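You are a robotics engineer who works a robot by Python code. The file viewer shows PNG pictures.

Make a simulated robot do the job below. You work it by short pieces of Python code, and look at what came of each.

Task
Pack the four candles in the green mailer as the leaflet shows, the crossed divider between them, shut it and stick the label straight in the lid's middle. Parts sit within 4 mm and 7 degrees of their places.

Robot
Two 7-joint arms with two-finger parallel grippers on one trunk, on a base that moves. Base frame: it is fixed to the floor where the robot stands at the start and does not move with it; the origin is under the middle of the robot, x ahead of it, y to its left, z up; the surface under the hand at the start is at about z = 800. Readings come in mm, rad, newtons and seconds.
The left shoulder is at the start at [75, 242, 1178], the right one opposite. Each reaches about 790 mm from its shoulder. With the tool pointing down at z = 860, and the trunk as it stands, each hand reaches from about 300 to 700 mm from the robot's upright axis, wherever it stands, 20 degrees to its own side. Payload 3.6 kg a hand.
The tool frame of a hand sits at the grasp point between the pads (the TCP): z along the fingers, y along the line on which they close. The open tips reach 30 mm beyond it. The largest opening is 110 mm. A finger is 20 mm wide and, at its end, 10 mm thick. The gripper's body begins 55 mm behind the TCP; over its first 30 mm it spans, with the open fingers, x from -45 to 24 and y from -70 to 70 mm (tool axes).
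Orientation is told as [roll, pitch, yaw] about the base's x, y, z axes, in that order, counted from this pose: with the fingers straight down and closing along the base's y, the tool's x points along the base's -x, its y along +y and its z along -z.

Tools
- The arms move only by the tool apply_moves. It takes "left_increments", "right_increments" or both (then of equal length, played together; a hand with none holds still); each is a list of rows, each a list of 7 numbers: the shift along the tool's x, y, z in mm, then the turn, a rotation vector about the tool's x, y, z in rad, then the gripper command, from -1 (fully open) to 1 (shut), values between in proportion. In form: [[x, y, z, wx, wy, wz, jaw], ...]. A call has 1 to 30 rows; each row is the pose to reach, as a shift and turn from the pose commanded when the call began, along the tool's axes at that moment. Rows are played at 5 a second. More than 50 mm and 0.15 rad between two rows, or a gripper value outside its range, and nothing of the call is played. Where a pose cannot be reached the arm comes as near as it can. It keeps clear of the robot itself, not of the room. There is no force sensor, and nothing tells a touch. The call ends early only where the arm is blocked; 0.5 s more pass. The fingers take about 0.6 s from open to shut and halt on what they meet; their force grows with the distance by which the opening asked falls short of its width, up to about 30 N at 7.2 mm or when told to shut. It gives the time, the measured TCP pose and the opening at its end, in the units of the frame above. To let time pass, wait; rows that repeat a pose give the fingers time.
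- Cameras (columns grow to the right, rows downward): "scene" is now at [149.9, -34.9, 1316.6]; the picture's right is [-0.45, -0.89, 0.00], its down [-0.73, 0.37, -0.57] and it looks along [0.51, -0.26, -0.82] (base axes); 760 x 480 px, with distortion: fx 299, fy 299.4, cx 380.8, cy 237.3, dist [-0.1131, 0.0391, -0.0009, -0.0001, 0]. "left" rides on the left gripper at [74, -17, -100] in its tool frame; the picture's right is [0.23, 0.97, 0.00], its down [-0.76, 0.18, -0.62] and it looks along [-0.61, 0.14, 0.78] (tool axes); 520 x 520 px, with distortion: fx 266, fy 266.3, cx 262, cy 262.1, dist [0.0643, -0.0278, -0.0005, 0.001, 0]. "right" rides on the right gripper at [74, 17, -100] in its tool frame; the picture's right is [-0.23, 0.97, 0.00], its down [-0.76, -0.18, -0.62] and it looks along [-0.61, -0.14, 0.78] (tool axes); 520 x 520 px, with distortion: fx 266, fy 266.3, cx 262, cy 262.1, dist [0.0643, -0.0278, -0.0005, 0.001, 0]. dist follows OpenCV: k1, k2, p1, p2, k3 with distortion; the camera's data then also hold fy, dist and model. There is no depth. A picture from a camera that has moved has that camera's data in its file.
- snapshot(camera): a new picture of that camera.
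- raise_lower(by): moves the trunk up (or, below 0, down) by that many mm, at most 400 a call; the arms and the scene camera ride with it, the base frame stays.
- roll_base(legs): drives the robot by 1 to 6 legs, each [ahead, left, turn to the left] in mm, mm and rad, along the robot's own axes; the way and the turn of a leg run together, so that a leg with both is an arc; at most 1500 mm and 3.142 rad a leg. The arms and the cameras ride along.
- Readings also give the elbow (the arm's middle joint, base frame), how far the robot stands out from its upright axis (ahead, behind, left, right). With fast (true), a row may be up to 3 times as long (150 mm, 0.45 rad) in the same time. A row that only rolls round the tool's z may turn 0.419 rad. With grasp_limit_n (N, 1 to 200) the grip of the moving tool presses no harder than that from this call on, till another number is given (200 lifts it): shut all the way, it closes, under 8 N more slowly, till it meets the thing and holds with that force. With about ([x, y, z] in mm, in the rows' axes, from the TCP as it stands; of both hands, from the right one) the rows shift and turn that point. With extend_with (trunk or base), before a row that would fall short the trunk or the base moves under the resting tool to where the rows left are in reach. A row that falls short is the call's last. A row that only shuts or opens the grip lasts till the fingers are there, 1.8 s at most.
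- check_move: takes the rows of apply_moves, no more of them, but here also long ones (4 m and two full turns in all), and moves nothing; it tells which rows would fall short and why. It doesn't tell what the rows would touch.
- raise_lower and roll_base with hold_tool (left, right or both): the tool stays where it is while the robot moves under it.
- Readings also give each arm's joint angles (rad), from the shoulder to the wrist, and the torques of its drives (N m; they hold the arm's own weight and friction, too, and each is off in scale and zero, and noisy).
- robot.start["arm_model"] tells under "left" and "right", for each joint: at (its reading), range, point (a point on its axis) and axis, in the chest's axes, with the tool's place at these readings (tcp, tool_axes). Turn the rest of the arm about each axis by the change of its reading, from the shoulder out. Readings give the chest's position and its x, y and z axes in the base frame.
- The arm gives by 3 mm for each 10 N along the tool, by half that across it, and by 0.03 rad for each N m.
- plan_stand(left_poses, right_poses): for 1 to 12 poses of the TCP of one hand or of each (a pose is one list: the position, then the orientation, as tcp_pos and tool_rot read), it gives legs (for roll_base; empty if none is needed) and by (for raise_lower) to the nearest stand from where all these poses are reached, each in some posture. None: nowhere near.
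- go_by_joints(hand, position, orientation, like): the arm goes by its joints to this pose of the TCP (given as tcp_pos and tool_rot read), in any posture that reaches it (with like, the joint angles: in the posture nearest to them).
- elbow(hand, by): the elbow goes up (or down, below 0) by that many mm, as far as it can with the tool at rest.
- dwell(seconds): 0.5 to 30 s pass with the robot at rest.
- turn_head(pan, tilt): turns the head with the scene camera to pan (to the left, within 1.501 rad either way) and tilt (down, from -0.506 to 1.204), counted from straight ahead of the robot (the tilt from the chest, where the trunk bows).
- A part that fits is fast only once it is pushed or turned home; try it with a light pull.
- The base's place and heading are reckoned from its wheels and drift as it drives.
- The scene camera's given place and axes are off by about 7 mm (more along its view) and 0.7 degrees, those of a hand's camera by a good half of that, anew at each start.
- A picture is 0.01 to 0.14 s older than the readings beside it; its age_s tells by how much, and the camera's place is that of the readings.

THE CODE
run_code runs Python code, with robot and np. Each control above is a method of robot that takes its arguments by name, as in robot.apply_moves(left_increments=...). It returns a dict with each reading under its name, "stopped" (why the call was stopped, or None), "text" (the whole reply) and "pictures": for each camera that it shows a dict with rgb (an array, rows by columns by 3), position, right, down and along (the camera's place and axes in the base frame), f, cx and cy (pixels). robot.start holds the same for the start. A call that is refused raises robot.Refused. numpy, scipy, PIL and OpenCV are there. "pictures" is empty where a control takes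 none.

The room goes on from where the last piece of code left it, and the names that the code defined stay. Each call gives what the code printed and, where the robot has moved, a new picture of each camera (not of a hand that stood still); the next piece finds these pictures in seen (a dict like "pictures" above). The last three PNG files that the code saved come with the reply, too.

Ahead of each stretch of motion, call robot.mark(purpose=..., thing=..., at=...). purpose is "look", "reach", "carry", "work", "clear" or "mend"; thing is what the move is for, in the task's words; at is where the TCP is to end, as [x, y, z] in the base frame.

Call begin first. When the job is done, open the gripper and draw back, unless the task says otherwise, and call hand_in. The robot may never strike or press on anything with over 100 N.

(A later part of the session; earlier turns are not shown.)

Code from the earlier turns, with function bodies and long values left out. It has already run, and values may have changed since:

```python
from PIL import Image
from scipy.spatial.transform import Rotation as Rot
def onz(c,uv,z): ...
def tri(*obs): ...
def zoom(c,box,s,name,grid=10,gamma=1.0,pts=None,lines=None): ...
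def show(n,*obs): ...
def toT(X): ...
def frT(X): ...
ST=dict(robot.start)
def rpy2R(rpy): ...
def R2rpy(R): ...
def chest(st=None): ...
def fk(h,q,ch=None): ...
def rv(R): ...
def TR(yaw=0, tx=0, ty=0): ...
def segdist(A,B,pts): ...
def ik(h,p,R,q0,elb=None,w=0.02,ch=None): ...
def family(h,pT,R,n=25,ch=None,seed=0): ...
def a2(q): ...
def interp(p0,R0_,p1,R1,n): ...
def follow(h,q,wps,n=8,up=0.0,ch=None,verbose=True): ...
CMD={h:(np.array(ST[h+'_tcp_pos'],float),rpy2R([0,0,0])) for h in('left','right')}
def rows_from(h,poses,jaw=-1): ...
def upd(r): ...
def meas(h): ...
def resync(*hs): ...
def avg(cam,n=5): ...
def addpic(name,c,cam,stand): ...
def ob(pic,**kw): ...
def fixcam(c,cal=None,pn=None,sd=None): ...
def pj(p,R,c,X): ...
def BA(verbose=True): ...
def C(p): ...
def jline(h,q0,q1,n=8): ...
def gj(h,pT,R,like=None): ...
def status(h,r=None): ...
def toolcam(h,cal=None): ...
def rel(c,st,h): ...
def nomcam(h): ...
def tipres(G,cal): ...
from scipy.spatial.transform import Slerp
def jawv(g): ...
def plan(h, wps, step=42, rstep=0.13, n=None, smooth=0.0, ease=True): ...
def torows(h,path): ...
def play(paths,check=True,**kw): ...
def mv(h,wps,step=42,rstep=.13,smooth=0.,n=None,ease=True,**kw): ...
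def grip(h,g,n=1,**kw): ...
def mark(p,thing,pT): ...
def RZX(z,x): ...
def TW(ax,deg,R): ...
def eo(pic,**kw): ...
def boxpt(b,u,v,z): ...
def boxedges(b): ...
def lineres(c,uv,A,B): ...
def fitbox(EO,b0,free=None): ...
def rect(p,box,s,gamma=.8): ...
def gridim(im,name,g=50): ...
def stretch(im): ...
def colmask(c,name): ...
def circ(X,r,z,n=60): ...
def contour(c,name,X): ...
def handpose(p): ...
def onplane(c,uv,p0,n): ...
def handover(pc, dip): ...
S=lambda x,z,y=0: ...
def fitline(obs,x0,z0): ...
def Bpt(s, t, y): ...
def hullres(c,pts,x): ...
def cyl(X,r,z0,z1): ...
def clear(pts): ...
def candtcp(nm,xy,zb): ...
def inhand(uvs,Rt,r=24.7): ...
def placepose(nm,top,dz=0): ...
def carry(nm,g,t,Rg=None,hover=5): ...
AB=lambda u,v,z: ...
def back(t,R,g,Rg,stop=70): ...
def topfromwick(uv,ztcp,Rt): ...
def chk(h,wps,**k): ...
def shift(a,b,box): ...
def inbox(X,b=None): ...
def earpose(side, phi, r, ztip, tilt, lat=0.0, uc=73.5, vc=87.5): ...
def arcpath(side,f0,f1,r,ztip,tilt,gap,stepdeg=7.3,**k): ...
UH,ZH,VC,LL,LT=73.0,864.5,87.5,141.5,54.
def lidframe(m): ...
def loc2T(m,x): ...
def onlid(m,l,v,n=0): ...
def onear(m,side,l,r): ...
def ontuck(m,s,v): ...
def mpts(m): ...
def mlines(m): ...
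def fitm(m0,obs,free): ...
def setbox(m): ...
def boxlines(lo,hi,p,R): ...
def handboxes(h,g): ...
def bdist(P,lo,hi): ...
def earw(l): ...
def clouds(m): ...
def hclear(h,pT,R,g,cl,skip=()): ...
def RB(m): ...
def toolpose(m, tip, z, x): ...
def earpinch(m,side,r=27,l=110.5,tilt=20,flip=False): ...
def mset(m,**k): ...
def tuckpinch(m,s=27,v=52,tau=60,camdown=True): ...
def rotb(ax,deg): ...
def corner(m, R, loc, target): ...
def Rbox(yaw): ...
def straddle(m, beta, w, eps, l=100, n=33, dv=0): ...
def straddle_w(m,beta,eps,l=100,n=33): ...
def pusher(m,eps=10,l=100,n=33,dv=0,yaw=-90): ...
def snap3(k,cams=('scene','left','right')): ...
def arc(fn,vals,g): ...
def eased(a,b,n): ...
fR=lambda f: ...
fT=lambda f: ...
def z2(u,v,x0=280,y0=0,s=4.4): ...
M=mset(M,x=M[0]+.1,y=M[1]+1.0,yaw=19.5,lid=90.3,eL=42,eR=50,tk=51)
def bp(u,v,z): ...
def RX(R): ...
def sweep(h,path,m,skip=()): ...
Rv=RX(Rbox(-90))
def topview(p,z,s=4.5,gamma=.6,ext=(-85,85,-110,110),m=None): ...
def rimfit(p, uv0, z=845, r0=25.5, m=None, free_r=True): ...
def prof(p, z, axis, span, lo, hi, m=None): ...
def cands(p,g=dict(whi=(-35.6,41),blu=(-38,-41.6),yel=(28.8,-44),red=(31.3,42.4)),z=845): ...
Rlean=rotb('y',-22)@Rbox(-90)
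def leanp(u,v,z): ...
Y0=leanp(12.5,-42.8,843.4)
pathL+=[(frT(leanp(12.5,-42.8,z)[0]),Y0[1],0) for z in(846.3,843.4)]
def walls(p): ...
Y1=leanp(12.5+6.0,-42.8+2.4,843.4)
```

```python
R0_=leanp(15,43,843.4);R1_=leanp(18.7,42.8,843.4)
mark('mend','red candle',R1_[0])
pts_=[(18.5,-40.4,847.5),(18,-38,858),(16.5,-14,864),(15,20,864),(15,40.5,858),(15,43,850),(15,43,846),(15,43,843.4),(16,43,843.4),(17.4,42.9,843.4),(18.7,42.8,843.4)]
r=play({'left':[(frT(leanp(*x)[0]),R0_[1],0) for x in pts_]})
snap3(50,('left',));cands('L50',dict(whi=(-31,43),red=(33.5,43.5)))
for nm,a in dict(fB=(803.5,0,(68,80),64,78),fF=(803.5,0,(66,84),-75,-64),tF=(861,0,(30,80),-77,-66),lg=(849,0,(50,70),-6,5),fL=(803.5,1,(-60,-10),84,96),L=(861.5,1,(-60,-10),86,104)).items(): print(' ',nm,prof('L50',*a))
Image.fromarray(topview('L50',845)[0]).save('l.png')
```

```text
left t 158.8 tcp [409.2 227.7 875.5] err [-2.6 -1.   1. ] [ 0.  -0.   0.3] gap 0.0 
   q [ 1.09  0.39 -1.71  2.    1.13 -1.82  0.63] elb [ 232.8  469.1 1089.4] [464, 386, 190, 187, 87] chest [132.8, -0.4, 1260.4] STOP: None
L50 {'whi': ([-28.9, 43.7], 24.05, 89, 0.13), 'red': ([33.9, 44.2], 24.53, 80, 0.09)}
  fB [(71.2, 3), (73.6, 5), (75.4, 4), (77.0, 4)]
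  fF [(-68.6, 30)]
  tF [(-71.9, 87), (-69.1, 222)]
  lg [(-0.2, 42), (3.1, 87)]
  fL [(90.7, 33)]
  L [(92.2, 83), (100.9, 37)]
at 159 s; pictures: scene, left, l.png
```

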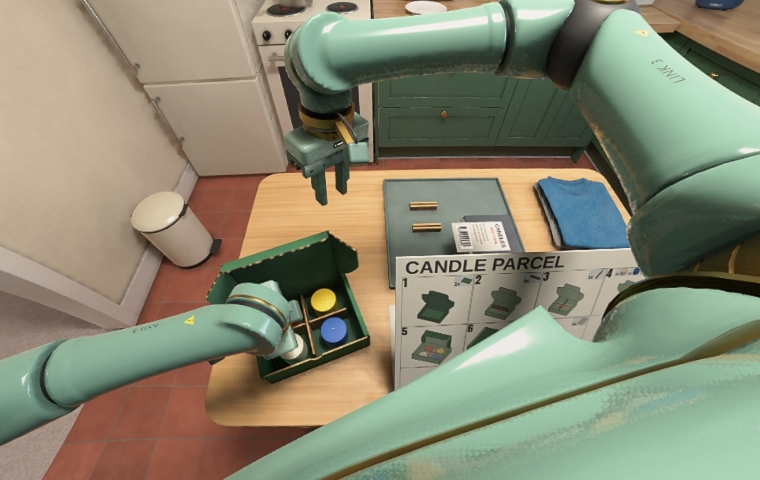

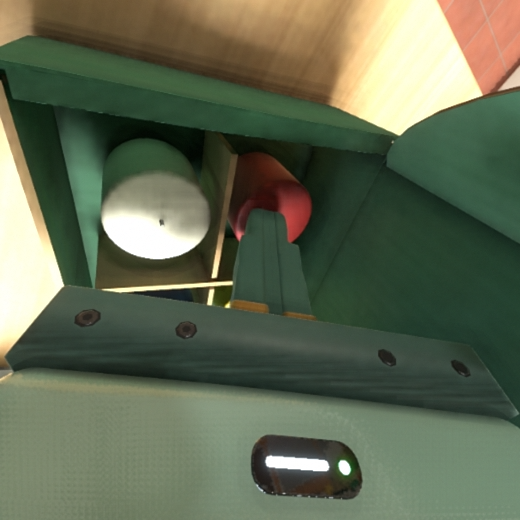

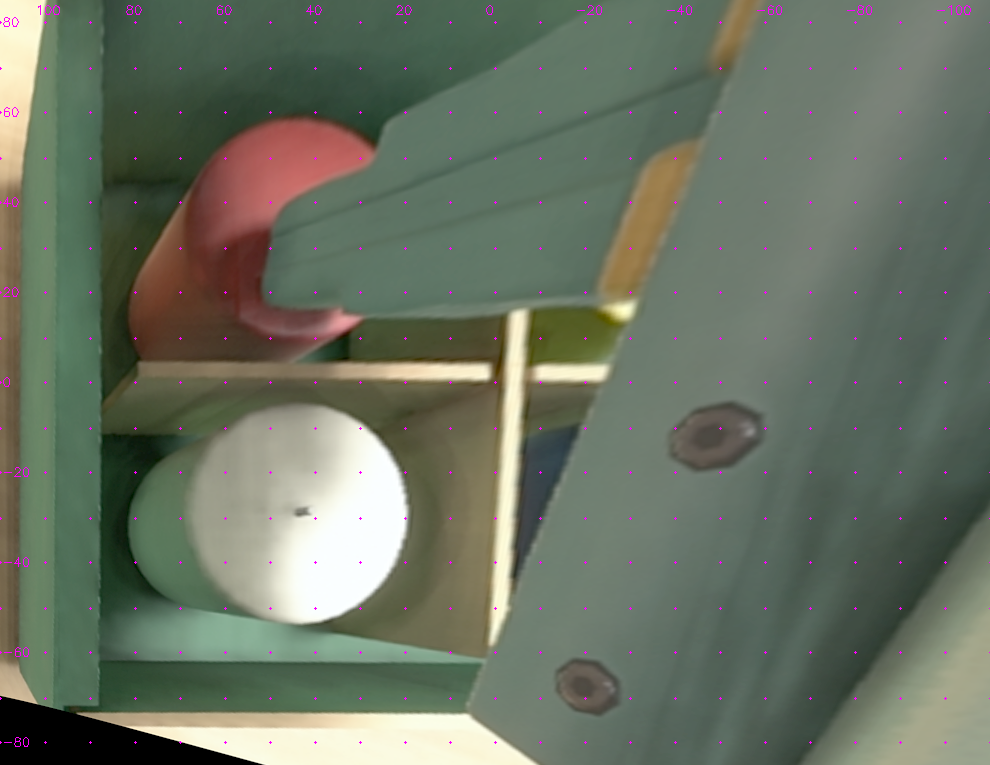

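```python
M[:2]=bp(1.3,0.8,0)[:2];M[2]=19.7;setbox(M)
def earout(m,side,l,r,phi):
    f=np.radians(phi);return onlid(m,l,side*(VC+r*np.cos(f)+1.5*np.sin(f)),r*np.sin(f)-1.5*np.cos(f))
RPL=rotb('x',-10)@Rbox(-75)
def pushL(m,phi,r=41,l=104,d=(0,0,0)): return corner(m,RPL,(-10,-9.5,30),earout(m,1,l,r,phi)+d)
WS=86
def pushR(m,phi,r=41,l=104,beta=60,d=(0,0,0),eps=8,w=None): return corner(m,rotb('x',eps)@Rbox(beta-90),(10,-(w or WS)/2,30),earout(m,-1,l,r,phi)+d)
A=pushL(M,32);B=pushR(M,40)
sl=Slerp([0,1],Rot.from_matrix([CMD['left'][1],A[1]]))
pathL=plan('left',[leanp(18,43,862)+(0,),(bp(-8,85,925),sl(.25).as_matrix(),0),(bp(5,155,980),sl(.65).as_matrix(),0),(bp(50,170,1000),sl(.95).as_matrix(),0),(A[0],A[1],0)],smooth=.5)
sr=Slerp([0,1],Rot.from_matrix([CMD['right'][1],B[1]]))
pathR=plan('right',[(B[0]+bp(14,-6,58)-bp(0,0,0),sr(.92).as_matrix(),WS),(B[0],B[1],WS)],smooth=.4,n=len(pathL))
sweep('left',pathL,M);sweep('right',pathR,M)
follow('left',np.array(ST['left_joint angles']),[(toT(p),R) for p,R,g in pathL[2::3]+pathL[-1:]])
q=follow('right',np.array(ST['right_joint angles']),[B,pushR(M,94)]+[pushR(mset(M,lid=a),92,r=r_,beta=b) for a,r_,b in((60,41,60),(45,37,59),(35,34,56),(25,30,52))])
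for a,r_,b in((90,41,60),(75,42,60),(60,41,60),(45,37,59),(35,34,56),(25,30,52)):
    m=mset(M,lid=a,eL=93,eR=93);print(a,hclear('right',*pushR(m,93,r=r_,beta=b),WS,clouds(m),('earL',)),'\n    ',hclear('left',*pushL(m,93,r=r_),0,clouds(m),('earR','leaf')))
print(robot.check_move(left_increments=torows('left',pathL),right_increments=torows('right',pathR))['text'])
```

```text
left 8 rows {'lid': (29.4, 'body', 0), 'tuck': (11.1, 'body', 2), 'earL': (6.9, 'tipN', 7), 'earR': (105.8, 'motor', 0), 'walls': (23.3, 'tipN', 1), 'leaf': (133.0, 'wrist', 0)}
right 8 rows {'lid': (17.7, 'tipP', 7), 'tuck': (20.0, 'fP', 7), 'earL': (125.4, 'fP', 7), 'earR': (8.7, 'tipN', 7), 'walls': (109.6, 'tipN', 7), 'leaf': (74.9, 'body', 7)}
  [372.3 279.2 939. ] [ 1.2   0.65 -1.61  2.24  1.42 -1.81  0.63] elb [ 193.8  529.8 1140.6] [497, 465, 273, 261, 116] min 201 err 0.0
  [399.3 353.1 996.8] [ 1.33  0.82 -1.43  2.04  1.89 -1.72  0.32] elb [ 161.   563.6 1187.6] [500, 538, 378, 356, 163] min 285 err 0.0
  [420.2 336.2 996. ] [ 1.35  0.73 -1.43  1.95  1.93 -1.72  0.34] elb [ 185.5  551.1 1185. ] [500, 518, 365, 341, 144] min 365 err 0.0
  [ 516.3  123.8 1002.8] [ 1.68  0.58 -1.82  1.92  1.94 -1.42  2.34] elb [ 549.3 -181.6 1258.5] [202, 229, 184, 153, 108] min 184 err 0.0
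  [ 490.   150.2 1002.9] [ 1.69  0.48 -1.83  1.92  1.93 -1.42  2.44] elb [ 550.  -151.2 1260. ] [203, 224, 181, 154, 92] min 181 err 0.0
  [446.2 133.  968.2] [ 1.62  0.48 -1.88  2.06  1.75 -1.37  2.59] elb [ 549.4 -152.7 1239.6] [190, 193, 131, 106, 44] min 131 err 0.0
  [435.5 128.4 946. ] [ 1.57  0.48 -1.91  2.07  1.67 -1.35  2.64] elb [ 548.  -151.4 1224.1] [181, 176, 108, 91, 24] min 108 err 0.0
  [432.9 125.7 930.2] [ 1.54  0.47 -1.93  2.06  1.62 -1.33  2.7 ] elb [ 546.7 -151.8 1213.3] [174, 165, 93, 85, 15] min 93 err 0.0
  [433.5 123.3 914.8] [ 1.5   0.48 -1.94  2.04  1.58 -1.31  2.75] elb [ 545.  -153.2 1202.9] [167, 155, 81, 81, 10] min 81 err 0.0
90 {'lid': (2.1, 'fP'), 'tuck': (4.3, 'fP'), 'earR': (1.6, 'tipN'), 'walls': (105.0, 'tipN'), 'leaf': (75.3, 'body')} 
     {'lid': (19.0, 'fP'), 'tuck': (18.1, 'fN'), 'earL': (1.7, 'tipN'), 'walls': (103.9, 'tipP')}
75 {'lid': (2.7, 'tipP'), 'tuck': (13.3, 'fN'), 'earR': (2.0, 'tipN'), 'walls': (90.6, 'tipN'), 'leaf': (56.3, 'body')} 
     {'lid': (15.4, 'fP'), 'tuck': (14.4, 'fN'), 'earL': (1.9, 'tipN'), 'walls': (89.6, 'tipP')}
60 {'lid': (1.7, 'tipP'), 'tuck': (12.7, 'fN'), 'earR': (1.6, 'tipN'), 'walls': (70.7, 'tipN'), 'leaf': (44.1, 'body')} 
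     {'lid': (12.3, 'fP'), 'tuck': (13.0, 'fN'), 'earL': (1.6, 'tipN'), 'walls': (69.8, 'tipP')}
45 {'lid': (2.1, 'tipP'), 'tuck': (12.7, 'fN'), 'earR': (1.7, 'tipN'), 'walls': (48.7, 'tipN'), 'leaf': (40.0, 'body')} 
     {'lid': (8.3, 'fN'), 'tuck': (12.5, 'fN'), 'earL': (1.8, 'tipN'), 'walls': (48.0, 'tipP')}
35 {'lid': (2.8, 'tipP'), 'tuck': (18.5, 'fN'), 'earR': (2.3, 'tipN'), 'walls': (33.2, 'tipN'), 'leaf': (35.5, 'wrist')} 
     {'lid': (6.1, 'fN'), 'tuck': (14.6, 'fN'), 'earL': (1.4, 'tipN'), 'walls': (32.6, 'tipP')}
25 {'lid': (2.4, 'tipP'), 'tuck': (25.8, 'fN'), 'earR': (1.8, 'tipN'), 'walls': (18.4, 'tipN'), 'leaf': (31.1, 'wrist')} 
     {'lid': (4.7, 'fN'), 'tuck': (21.3, 'fN'), 'earL': (1.2, 'tipN'), 'walls': (17.9, 'tipP')}
every row is in reach
at 159 s; pictures: scene
```

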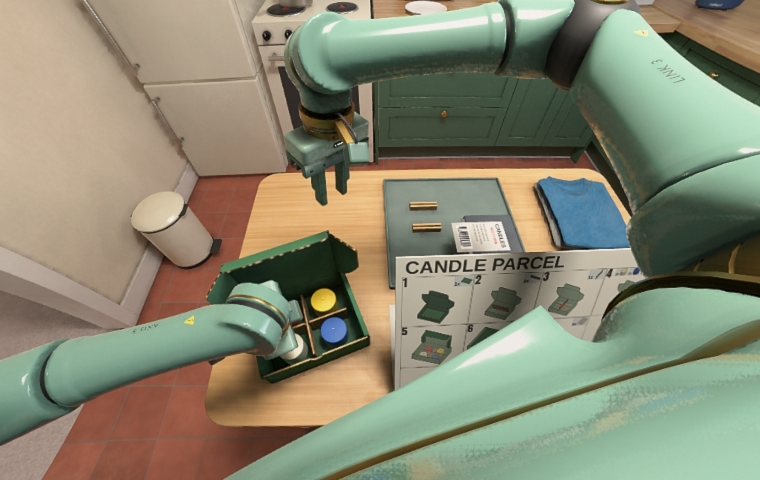

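```python
tail=plan('left',[leanp(17,43,862)+(0,),(bp(-14,88,915),sl(.2).as_matrix(),0),(bp(-2,158,970),sl(.6).as_matrix(),0),(bp(50,174,999),sl(.95).as_matrix(),0),(A[0],A[1],0)],smooth=.4,n=10)
pathL=[(frT(leanp(17.6,42.9,848.5)[0]),R0_[1],0)]+tail
pathR=plan('right',[(B[0]+bp(14,-6,58)-bp(0,0,0),sr(.92).as_matrix(),WS),(B[0],B[1],WS)],smooth=.4,n=len(pathL))
print([inbox(p+30*R[:,2]).round() for p,R,g in pathL])
sweep('left',pathL,M);sweep('right',pathR,M)
mark('reach','side flaps and lid of the mailer',B[0])
r=play({'left':pathL,'right':pathR})
snap3(51)
zoom(C('S51'),(180,195,400,395),5,'s.png',grid=10,gamma=0.6,lines=mlines(M))
zoom(C('L51'),(0,0,360,320),3,'l.png',grid=10,gamma=0.6,lines=mlines(M))
zoom(C('R51'),(100,0,460,330),3,'r.png',grid=10,gamma=0.6,lines=mlines(M))
```

```text
[array([ 27.,  43., 852.]), array([ 24.,  46., 861.]), array([ 10.,  66., 876.]), array([ -3.,  90., 889.]), array([ -2., 114., 907.]), array([  0., 137., 926.]), array([ 10., 156., 944.]), array([ 33., 164., 959.]), array([ 52., 159., 968.]), array([ 58., 143., 967.]), array([ 60., 135., 967.])]
left 11 rows {'lid': (28.3, 'body', 0), 'tuck': (21.5, 'body', 4), 'earL': (6.9, 'tipN', 10), 'earR': (103.0, 'motor', 0), 'walls': (18.0, 'tipN', 3), 'leaf': (129.6, 'wrist', 0)}
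right 11 rows {'lid': (17.7, 'tipP', 10), 'tuck': (20.0, 'fP', 10), 'earL': (125.4, 'fP', 10), 'earR': (8.7, 'tipN', 10), 'walls': (109.6, 'tipN', 10), 'leaf': (74.9, 'body', 10)}
left t 161.7 tcp [419.8 334.  996.8] err [-0.4 -2.1  0.8] [ 1.   1.2 -0.9] gap 0.0 
   q [ 1.36  0.73 -1.45  1.96  1.93 -1.71  0.35] elb [ 187.7  548.7 1187.5] [500, 518, 363, 339, 143] chest [134.4, -0.4, 1261.3] STOP: None
right t 161.7 tcp [ 518.1  123.5 1004.7] err [ 1.8 -0.3  1.9] [-3.   0.9 -0.4] gap 85.8 
   q [ 1.69  0.58 -1.83  1.92  1.95 -1.42  2.34] elb [ 550.1 -179.8 1259.6] [203, 232, 187, 156, 111] chest [134.4, -0.4, 1261.3] STOP: None
at 162 s; pictures: scene, right, left, s.png, l.png, r.png
```

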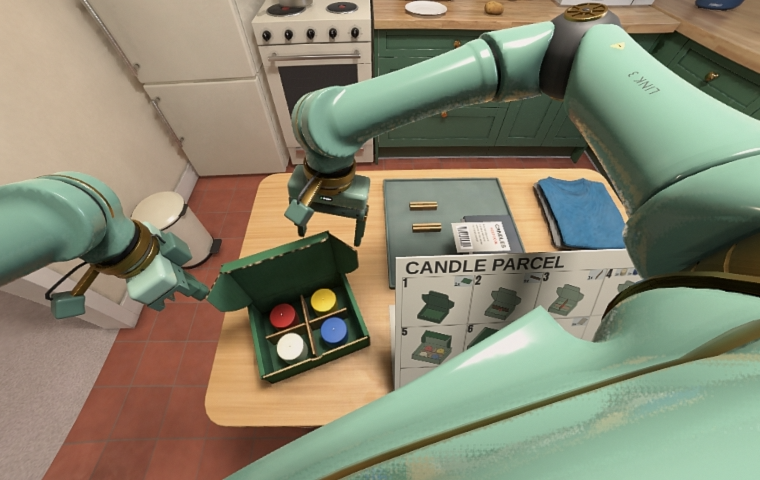

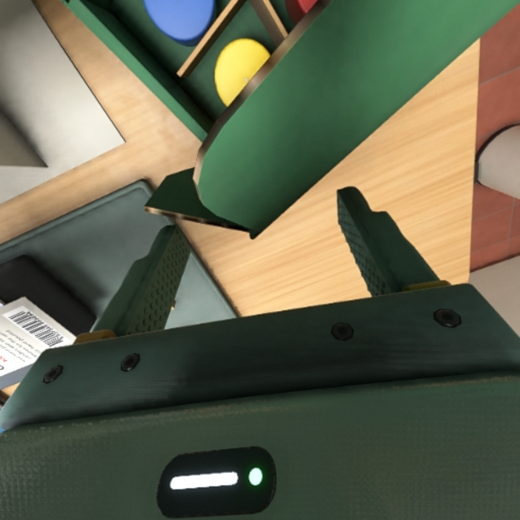

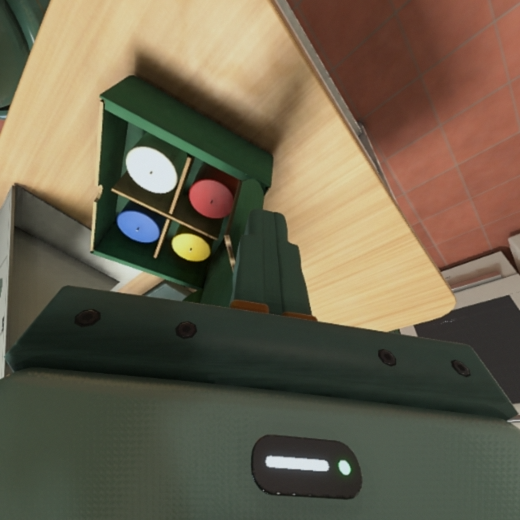

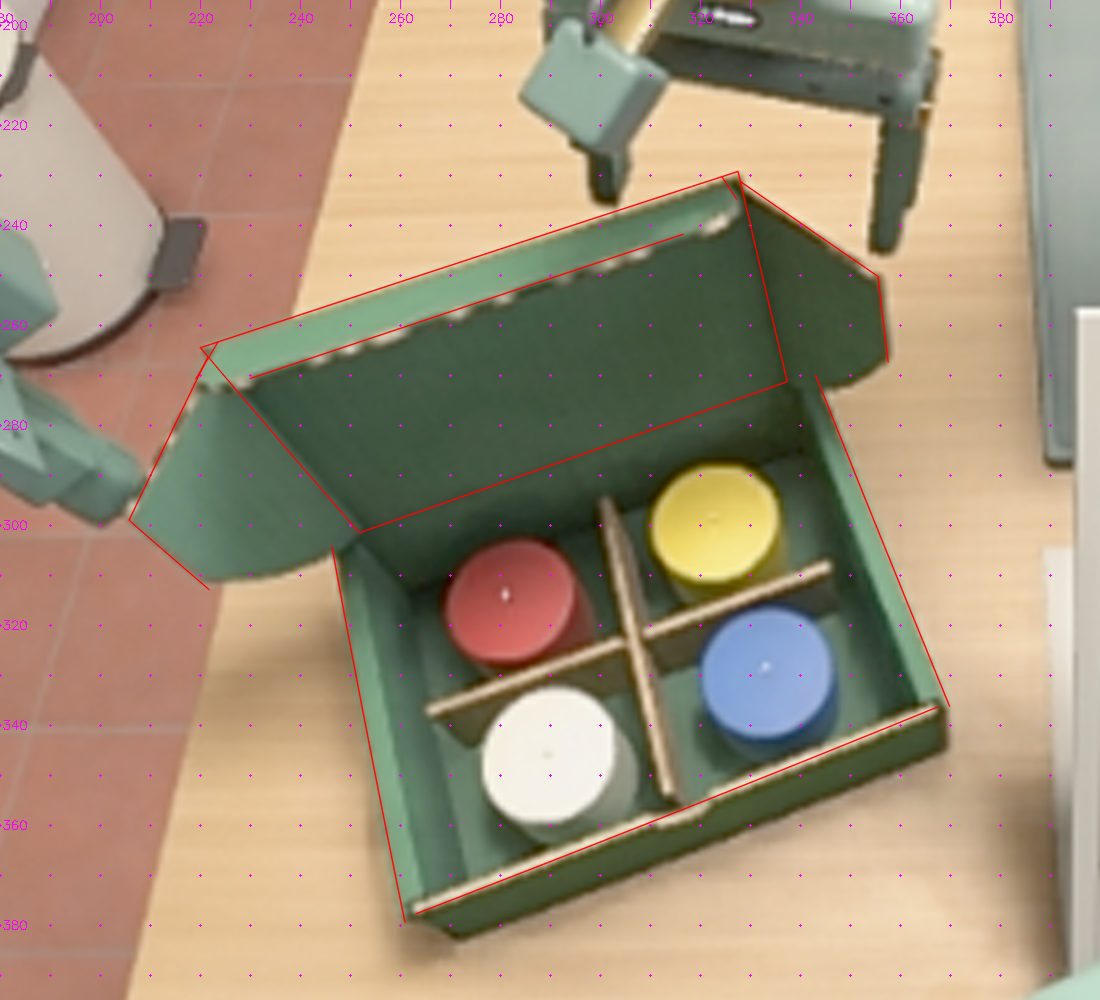

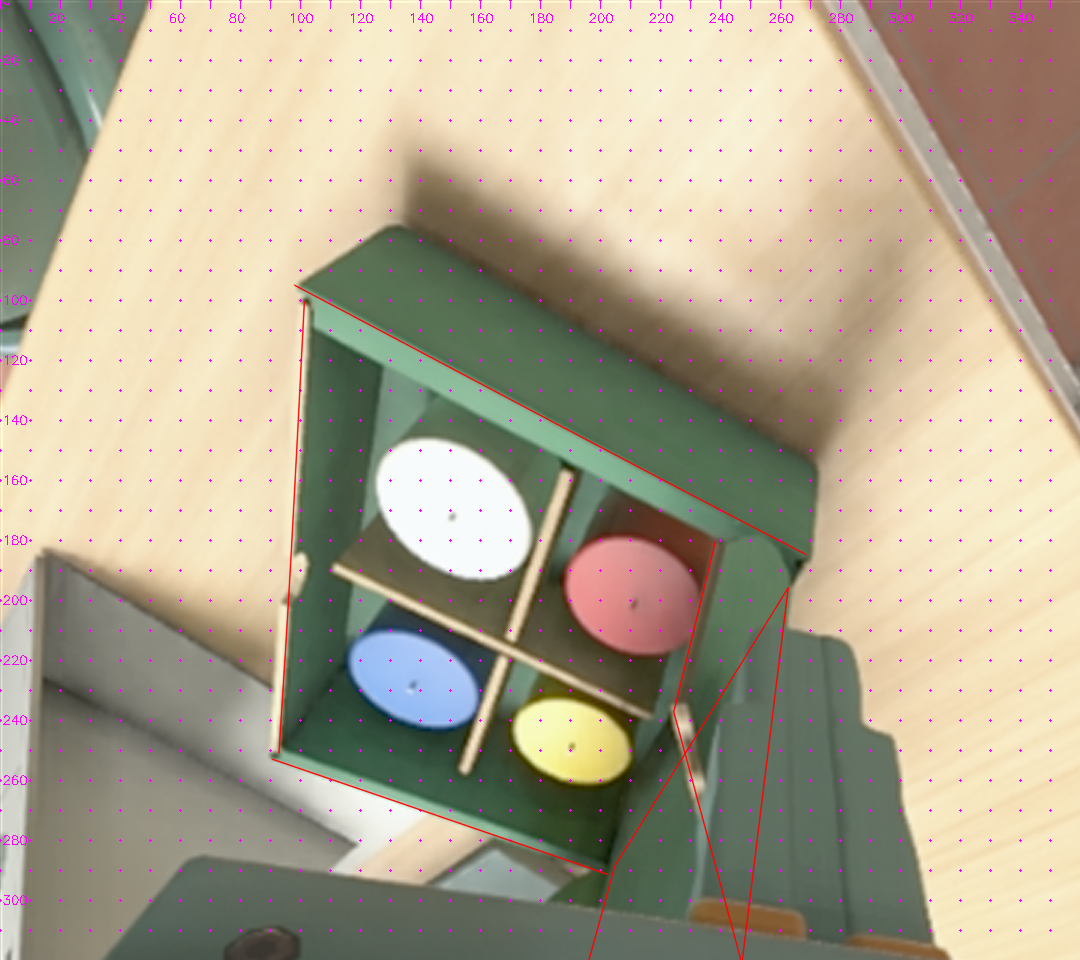

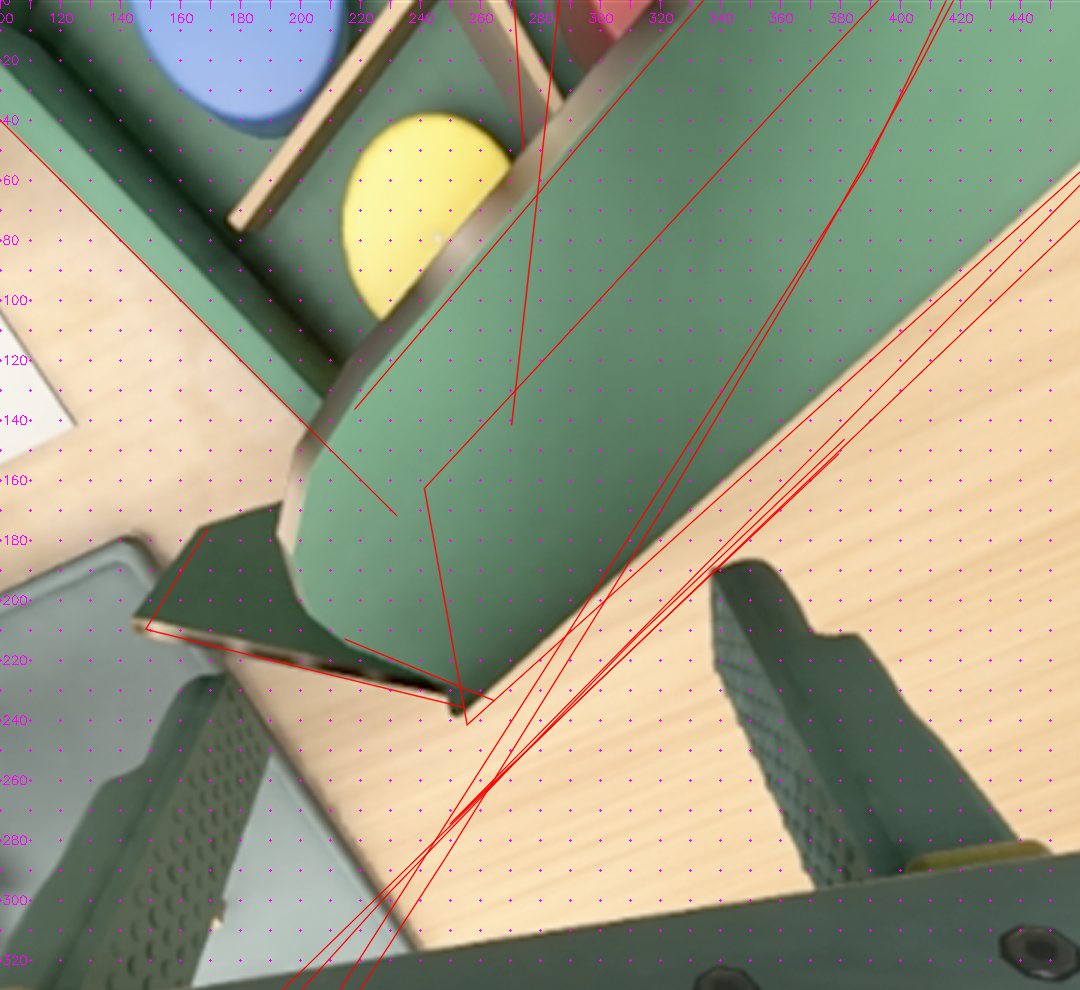

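```python
cands('S51',dict(whi=(-31,42),blu=(-31.5,-41.5),yel=(32.5,-41.5),red=(31.5,42.5)))
for nm,a in dict(fB=(803.5,0,(-70,-20),64,78),tF=(861,0,(20,80),-78,-66),tF2=(861,0,(-80,-20),-78,-66),lg=(849,0,(20,70),-6,5),lg2=(849,0,(-70,-20),-6,5),L=(861.5,1,(-60,40),86,104),R=(861.5,1,(-60,40),-104,-86)).items(): print(' ',nm,prof('S51',*a))
M[3]=89.8
N=10
pathL=arc(lambda f:pushL(M,f,r=40),eased(32,94.5,N),0);pathR=arc(lambda f:pushR(M,f,r=40),eased(40,94.5,N),WS)
mark('work','side flaps of the mailer: fold them to 90 degrees',toT(pathR[-1][0]))
r=play({'left':pathL,'right':pathR})
snap3(52);M6=mset(M,eL=93,eR=93)
zoom(C('S52'),(180,195,400,395),5,'s.png',grid=10,gamma=0.6,lines=mlines(M6))
zoom(C('L52'),(80,60,340,320),4,'l.png',grid=10,gamma=0.6,lines=mlines(M6))
zoom(C('R52'),(60,60,400,330),3.2,'r.png',grid=10,gamma=0.6)
```

```text
S51 {'whi': ([-30.3, 42.0], 24.64, 90, 0.16), 'blu': ([-30.7, -42.1], 24.22, 90, 0.11), 'yel': ([34.8, -42.0], 24.63, 90, 0.2), 'red': ([33.6, 41.6], 24.45, 90, 0.11)}
  fB [(67.8, 4), (71.4, 9), (77.3, 18)]
  tF [(-72.8, 107), (-69.2, 95)]
  tF2 [(-73.7, 105), (-69.9, 94)]
  lg [(-1.9, 78), (2.0, 85)]
  lg2 [(-3.0, 87), (1.0, 77)]
  L [(91.3, 32), (99.0, 13), (100.8, 13)]
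  R [(-99.4, 30), (-90.6, 57)]
left t 164.1 tcp [412.3 292.9 997.3] err [-1.2 -1.3  1.5] [ 4.1  2.1 -2.7] gap 0.0 
   q [ 1.38  0.65 -1.49  2.02  1.9  -1.71  0.48] elb [ 209.6  538.1 1188.1] [499, 492, 325, 299, 114] chest [134.2, -0.3, 1261.3] STOP: None
right t 164.1 tcp [ 490.1  150.  1004.2] err [ 0.  -0.5  1.6] [-3.8  2.   2.7] gap 85.9 
   q [ 1.7   0.48 -1.83  1.92  1.93 -1.42  2.44] elb [ 549.2 -150.5 1260.7] [205, 227, 183, 156, 94] chest [134.2, -0.3, 1261.3] STOP: None
at 164 s; pictures: scene, right, left, s.png, l.png, r.png
```

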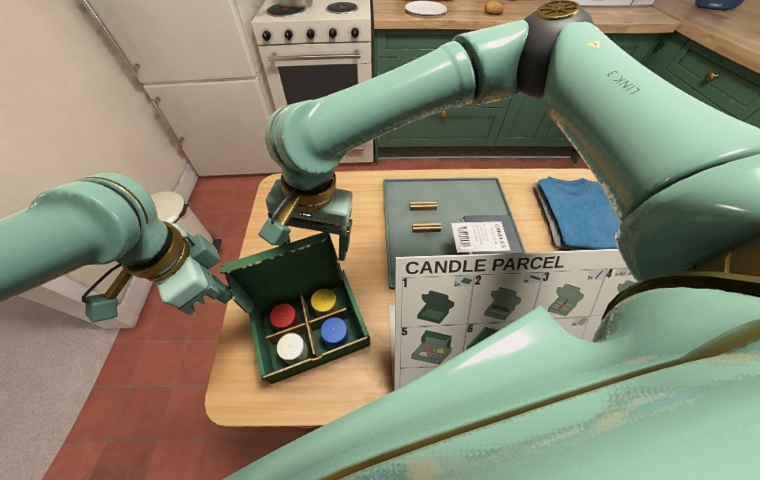

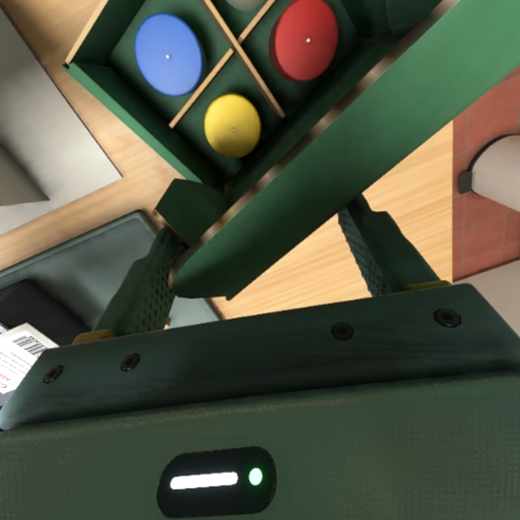

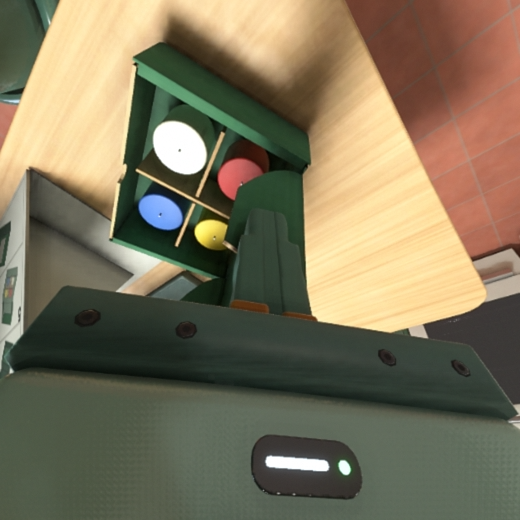

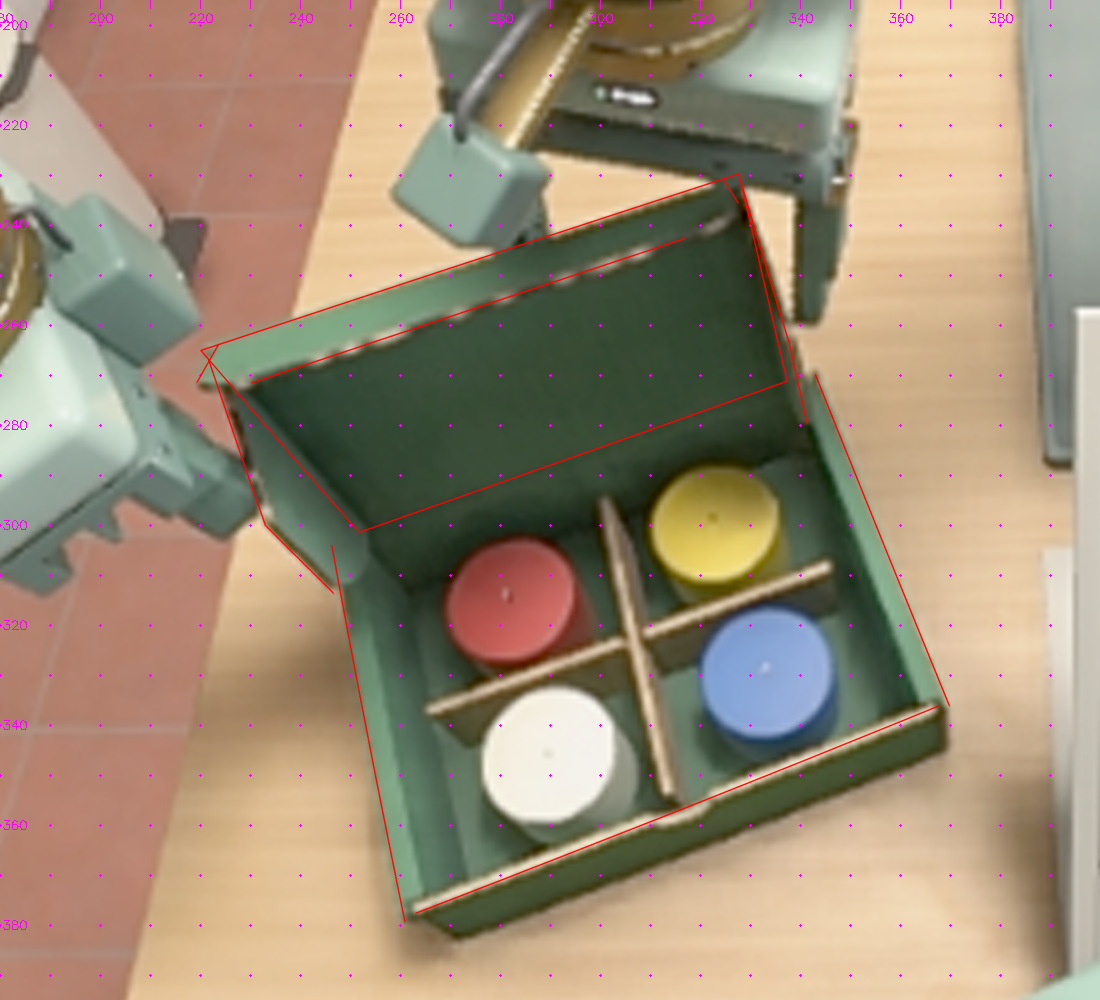

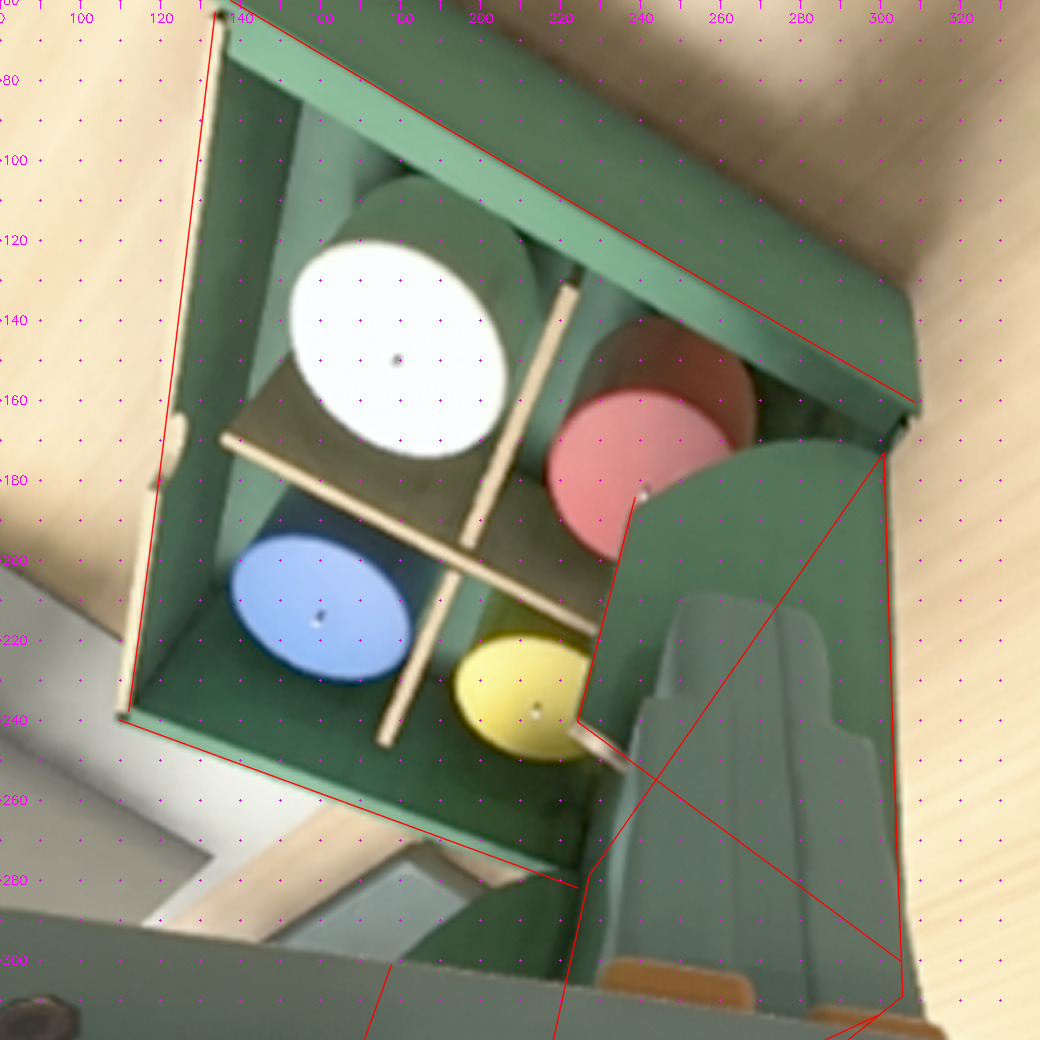

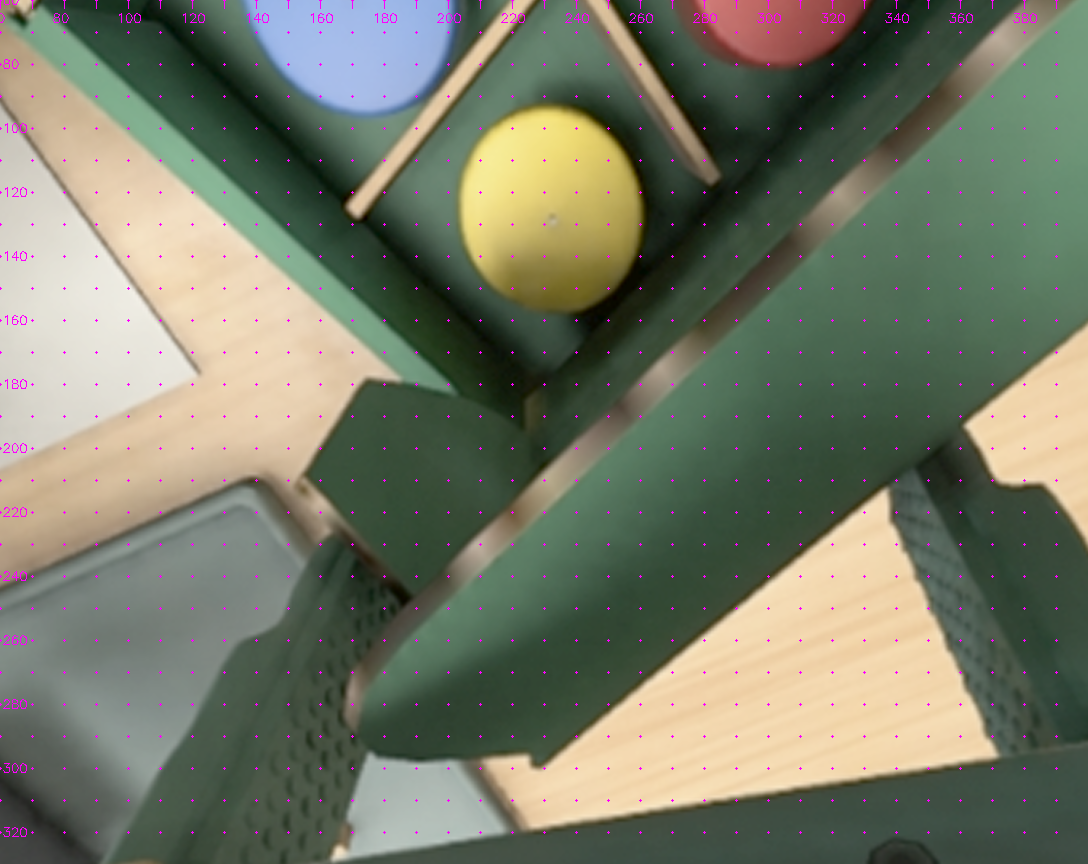

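```python
fitm(M6,{'S52':dict(earL=(232.8,299),eLo=[(240,306.7)],wFL=(263,376.7),wFR=(368,336),lidL=(221,265.5),lidR=(327.5,230.7),tip=[(250,264.5),(300,248.5)],eRo=[(338.3,266)])},[0,1,2,3,4,5,6])
fitm(M6,{'L52':dict(earL=(223.5,241.5),earLk=(238.5,186),wFL=(134.5,64),wFR=(111,238),oBL=(310,163),oL=[(200,99)],hL=(301,173))},[0,1,2,3,4])
fitm(M6,{'R52':dict(earR=(153.5,211),earRk=(174,179),lidR=(228,298),oR=[(100,104),(160,158)],wFR=(68,63.5))},[0,1,2,3,5])
fitm(M6,{'R52':dict(earR=(153.5,211),earRk=(174,179),lidR=(228,298),oR=[(100,104),(160,158)],wFR=(68,63.5))},[3,5])
zoom(C('S52'),(315,220,365,295),14,'s.png',grid=10,gamma=0.5)
zoom(C('S52'),(215,255,265,330),14,'l.png',grid=10,gamma=0.5)
```

```text
x y yaw lid earL earR tuck [412.1 184.   19.4  89.3  92.5  93.6  50. ] rms 0.49 []
x y yaw lid earL earR tuck [411.8 183.4  19.3  89.4  93.7  93.   51. ] rms 0.72 [(('L52', 'hL'), 1.6)]
x y yaw lid earL earR tuck [412.3 183.4  19.9  88.9  93.   90.   51. ] rms 1.12 [(('R52', 'oR'), -2.0), (('R52', 'oR'), -3.0)]
x y yaw lid earL earR tuck [411.3 184.   19.7  89.4  93.   89.4  51. ] rms 1.40 [(('R52', 'oR'), -3.0), (('R52', 'oR'), -3.8), (('R52', 'wFR'), -1.9)]
at 164 s; pictures: s.png, l.png
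```

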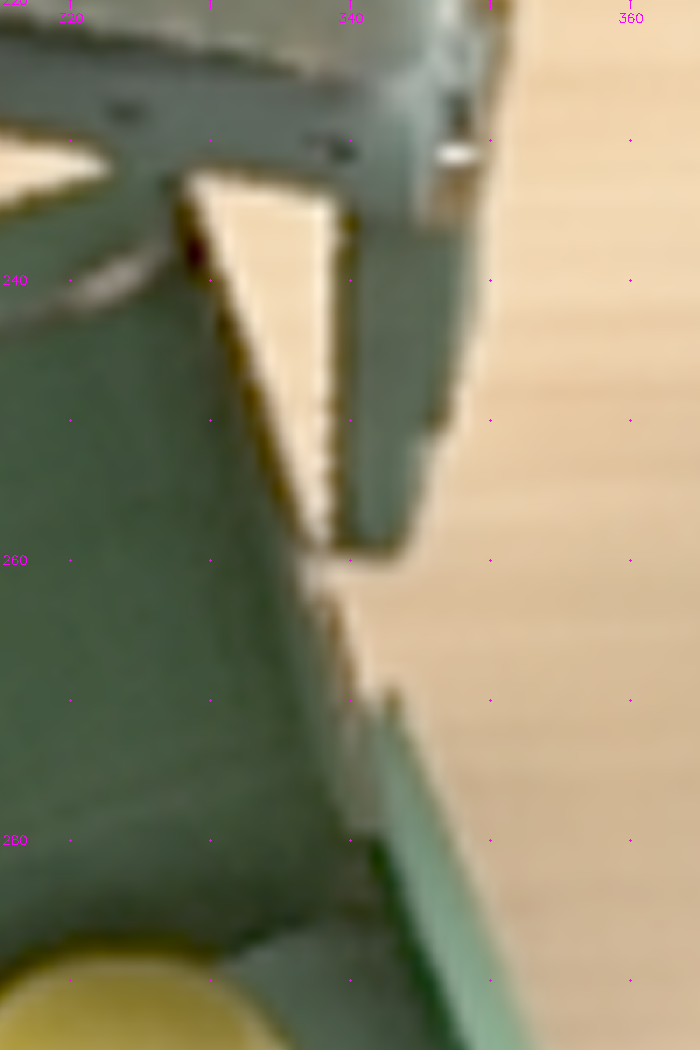

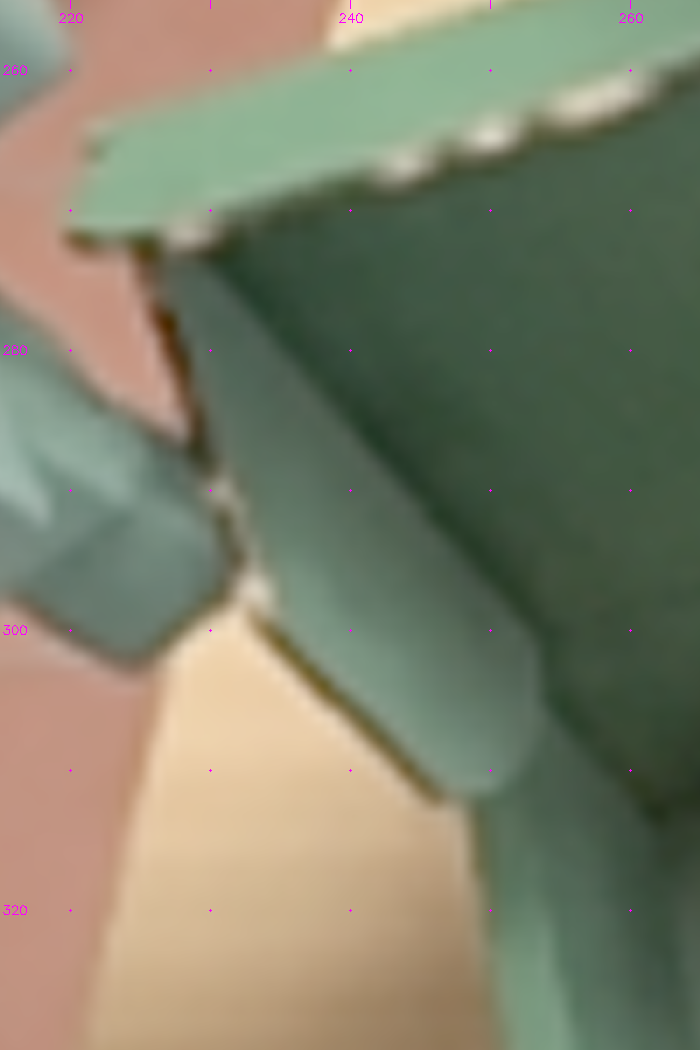

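```python
M=mset(M,x=412,y=183.7,yaw=19.45,lid=89.3,eL=93,eR=92,tk=50);setbox(M)
def betaof(a): return np.interp(a,[25,50],[52,60])
def rR(m,eps=8): return -((rotb('x',eps)@Rbox(betaof(m[3])-90))[:,1]@lidframe(m)[2])*WS-1.5
def lowR(a,phi=97.5): m=mset(M,lid=a);return pushR(m,phi,r=rR(m),beta=betaof(a))
def lowL(a,phi=95): return pushL(mset(M,lid=a),phi,r=np.interp(a,[25,45,90],[32,38,40]))
for a in(89.3,75,60,50,40,26): print(a,rR(mset(M,lid=a)).round(1),inbox(frT(lowR(a)[0])),inbox(frT(lowL(a)[0])))
print(inbox(CMD['right'][0]),inbox(CMD['left'][0]))
AL=eased(89.3,50,12)
mark('work','lid of the mailer: lower it, flaps held in',lowR(50)[0])
r=play({'left':arc(lowL,AL,0),'right':arc(lowR,AL,WS)})
snap3(53);M6=mset(M,lid=50,eR=94)
zoom(C('S53'),(200,215,400,395),5.5,'s.png',grid=10,gamma=0.6,lines=mlines(M6))
zoom(C('L53'),(100,40,400,320),3.6,'l.png',grid=10,gamma=0.6)
zoom(C('R53'),(60,60,400,330),3.2,'r.png',grid=10,gamma=0.6)
```

```text
89.3 41.6 [  60.4  -55.8 1002.2] [ 38.4 102.7 995.4]
75 42.7 [ 35.1 -55.7 988.1] [ 14.7 102.7 982.2]
60 40.9 [ 15.9 -55.9 968.4] [ -5.9 102.8 962.7]
50 38.1 [  7.2 -56.3 954. ] [-16.5 102.8 947. ]
40 36.4 [  1.9 -58.2 937.5] [-23.5 103.  930.8]
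26 30.1 [  0.6 -61.6 916.7] [-28.  103.3 908.5]
[  62.5  -57.3 1002.6] [ 38.3 103.7 995.8]
left t 167.0 tcp [361.5 275.  947.8] err [-0.7 -0.1  0.8] [2.7 2.3 3.5] gap 0.0 
   q [ 1.25  0.7  -1.56  2.17  1.69 -1.64  0.58] elb [ 186.5  543.7 1157.5] [500, 487, 299, 281, 113] chest [134.3, -0.2, 1261.3] STOP: None
right t 167.0 tcp [439.8 133.3 955.6] err [2.3 0.3 1.6] [ 1.7 -1.  -0.3] gap 86.8 
   q [ 1.6   0.47 -1.91  2.07  1.7  -1.35  2.63] elb [ 549.2 -149.3 1234.7] [187, 185, 119, 99, 32] chest [134.3, -0.2, 1261.3] STOP: None
at 167 s; pictures: scene, right, left, s.png, l.png, r.png
```

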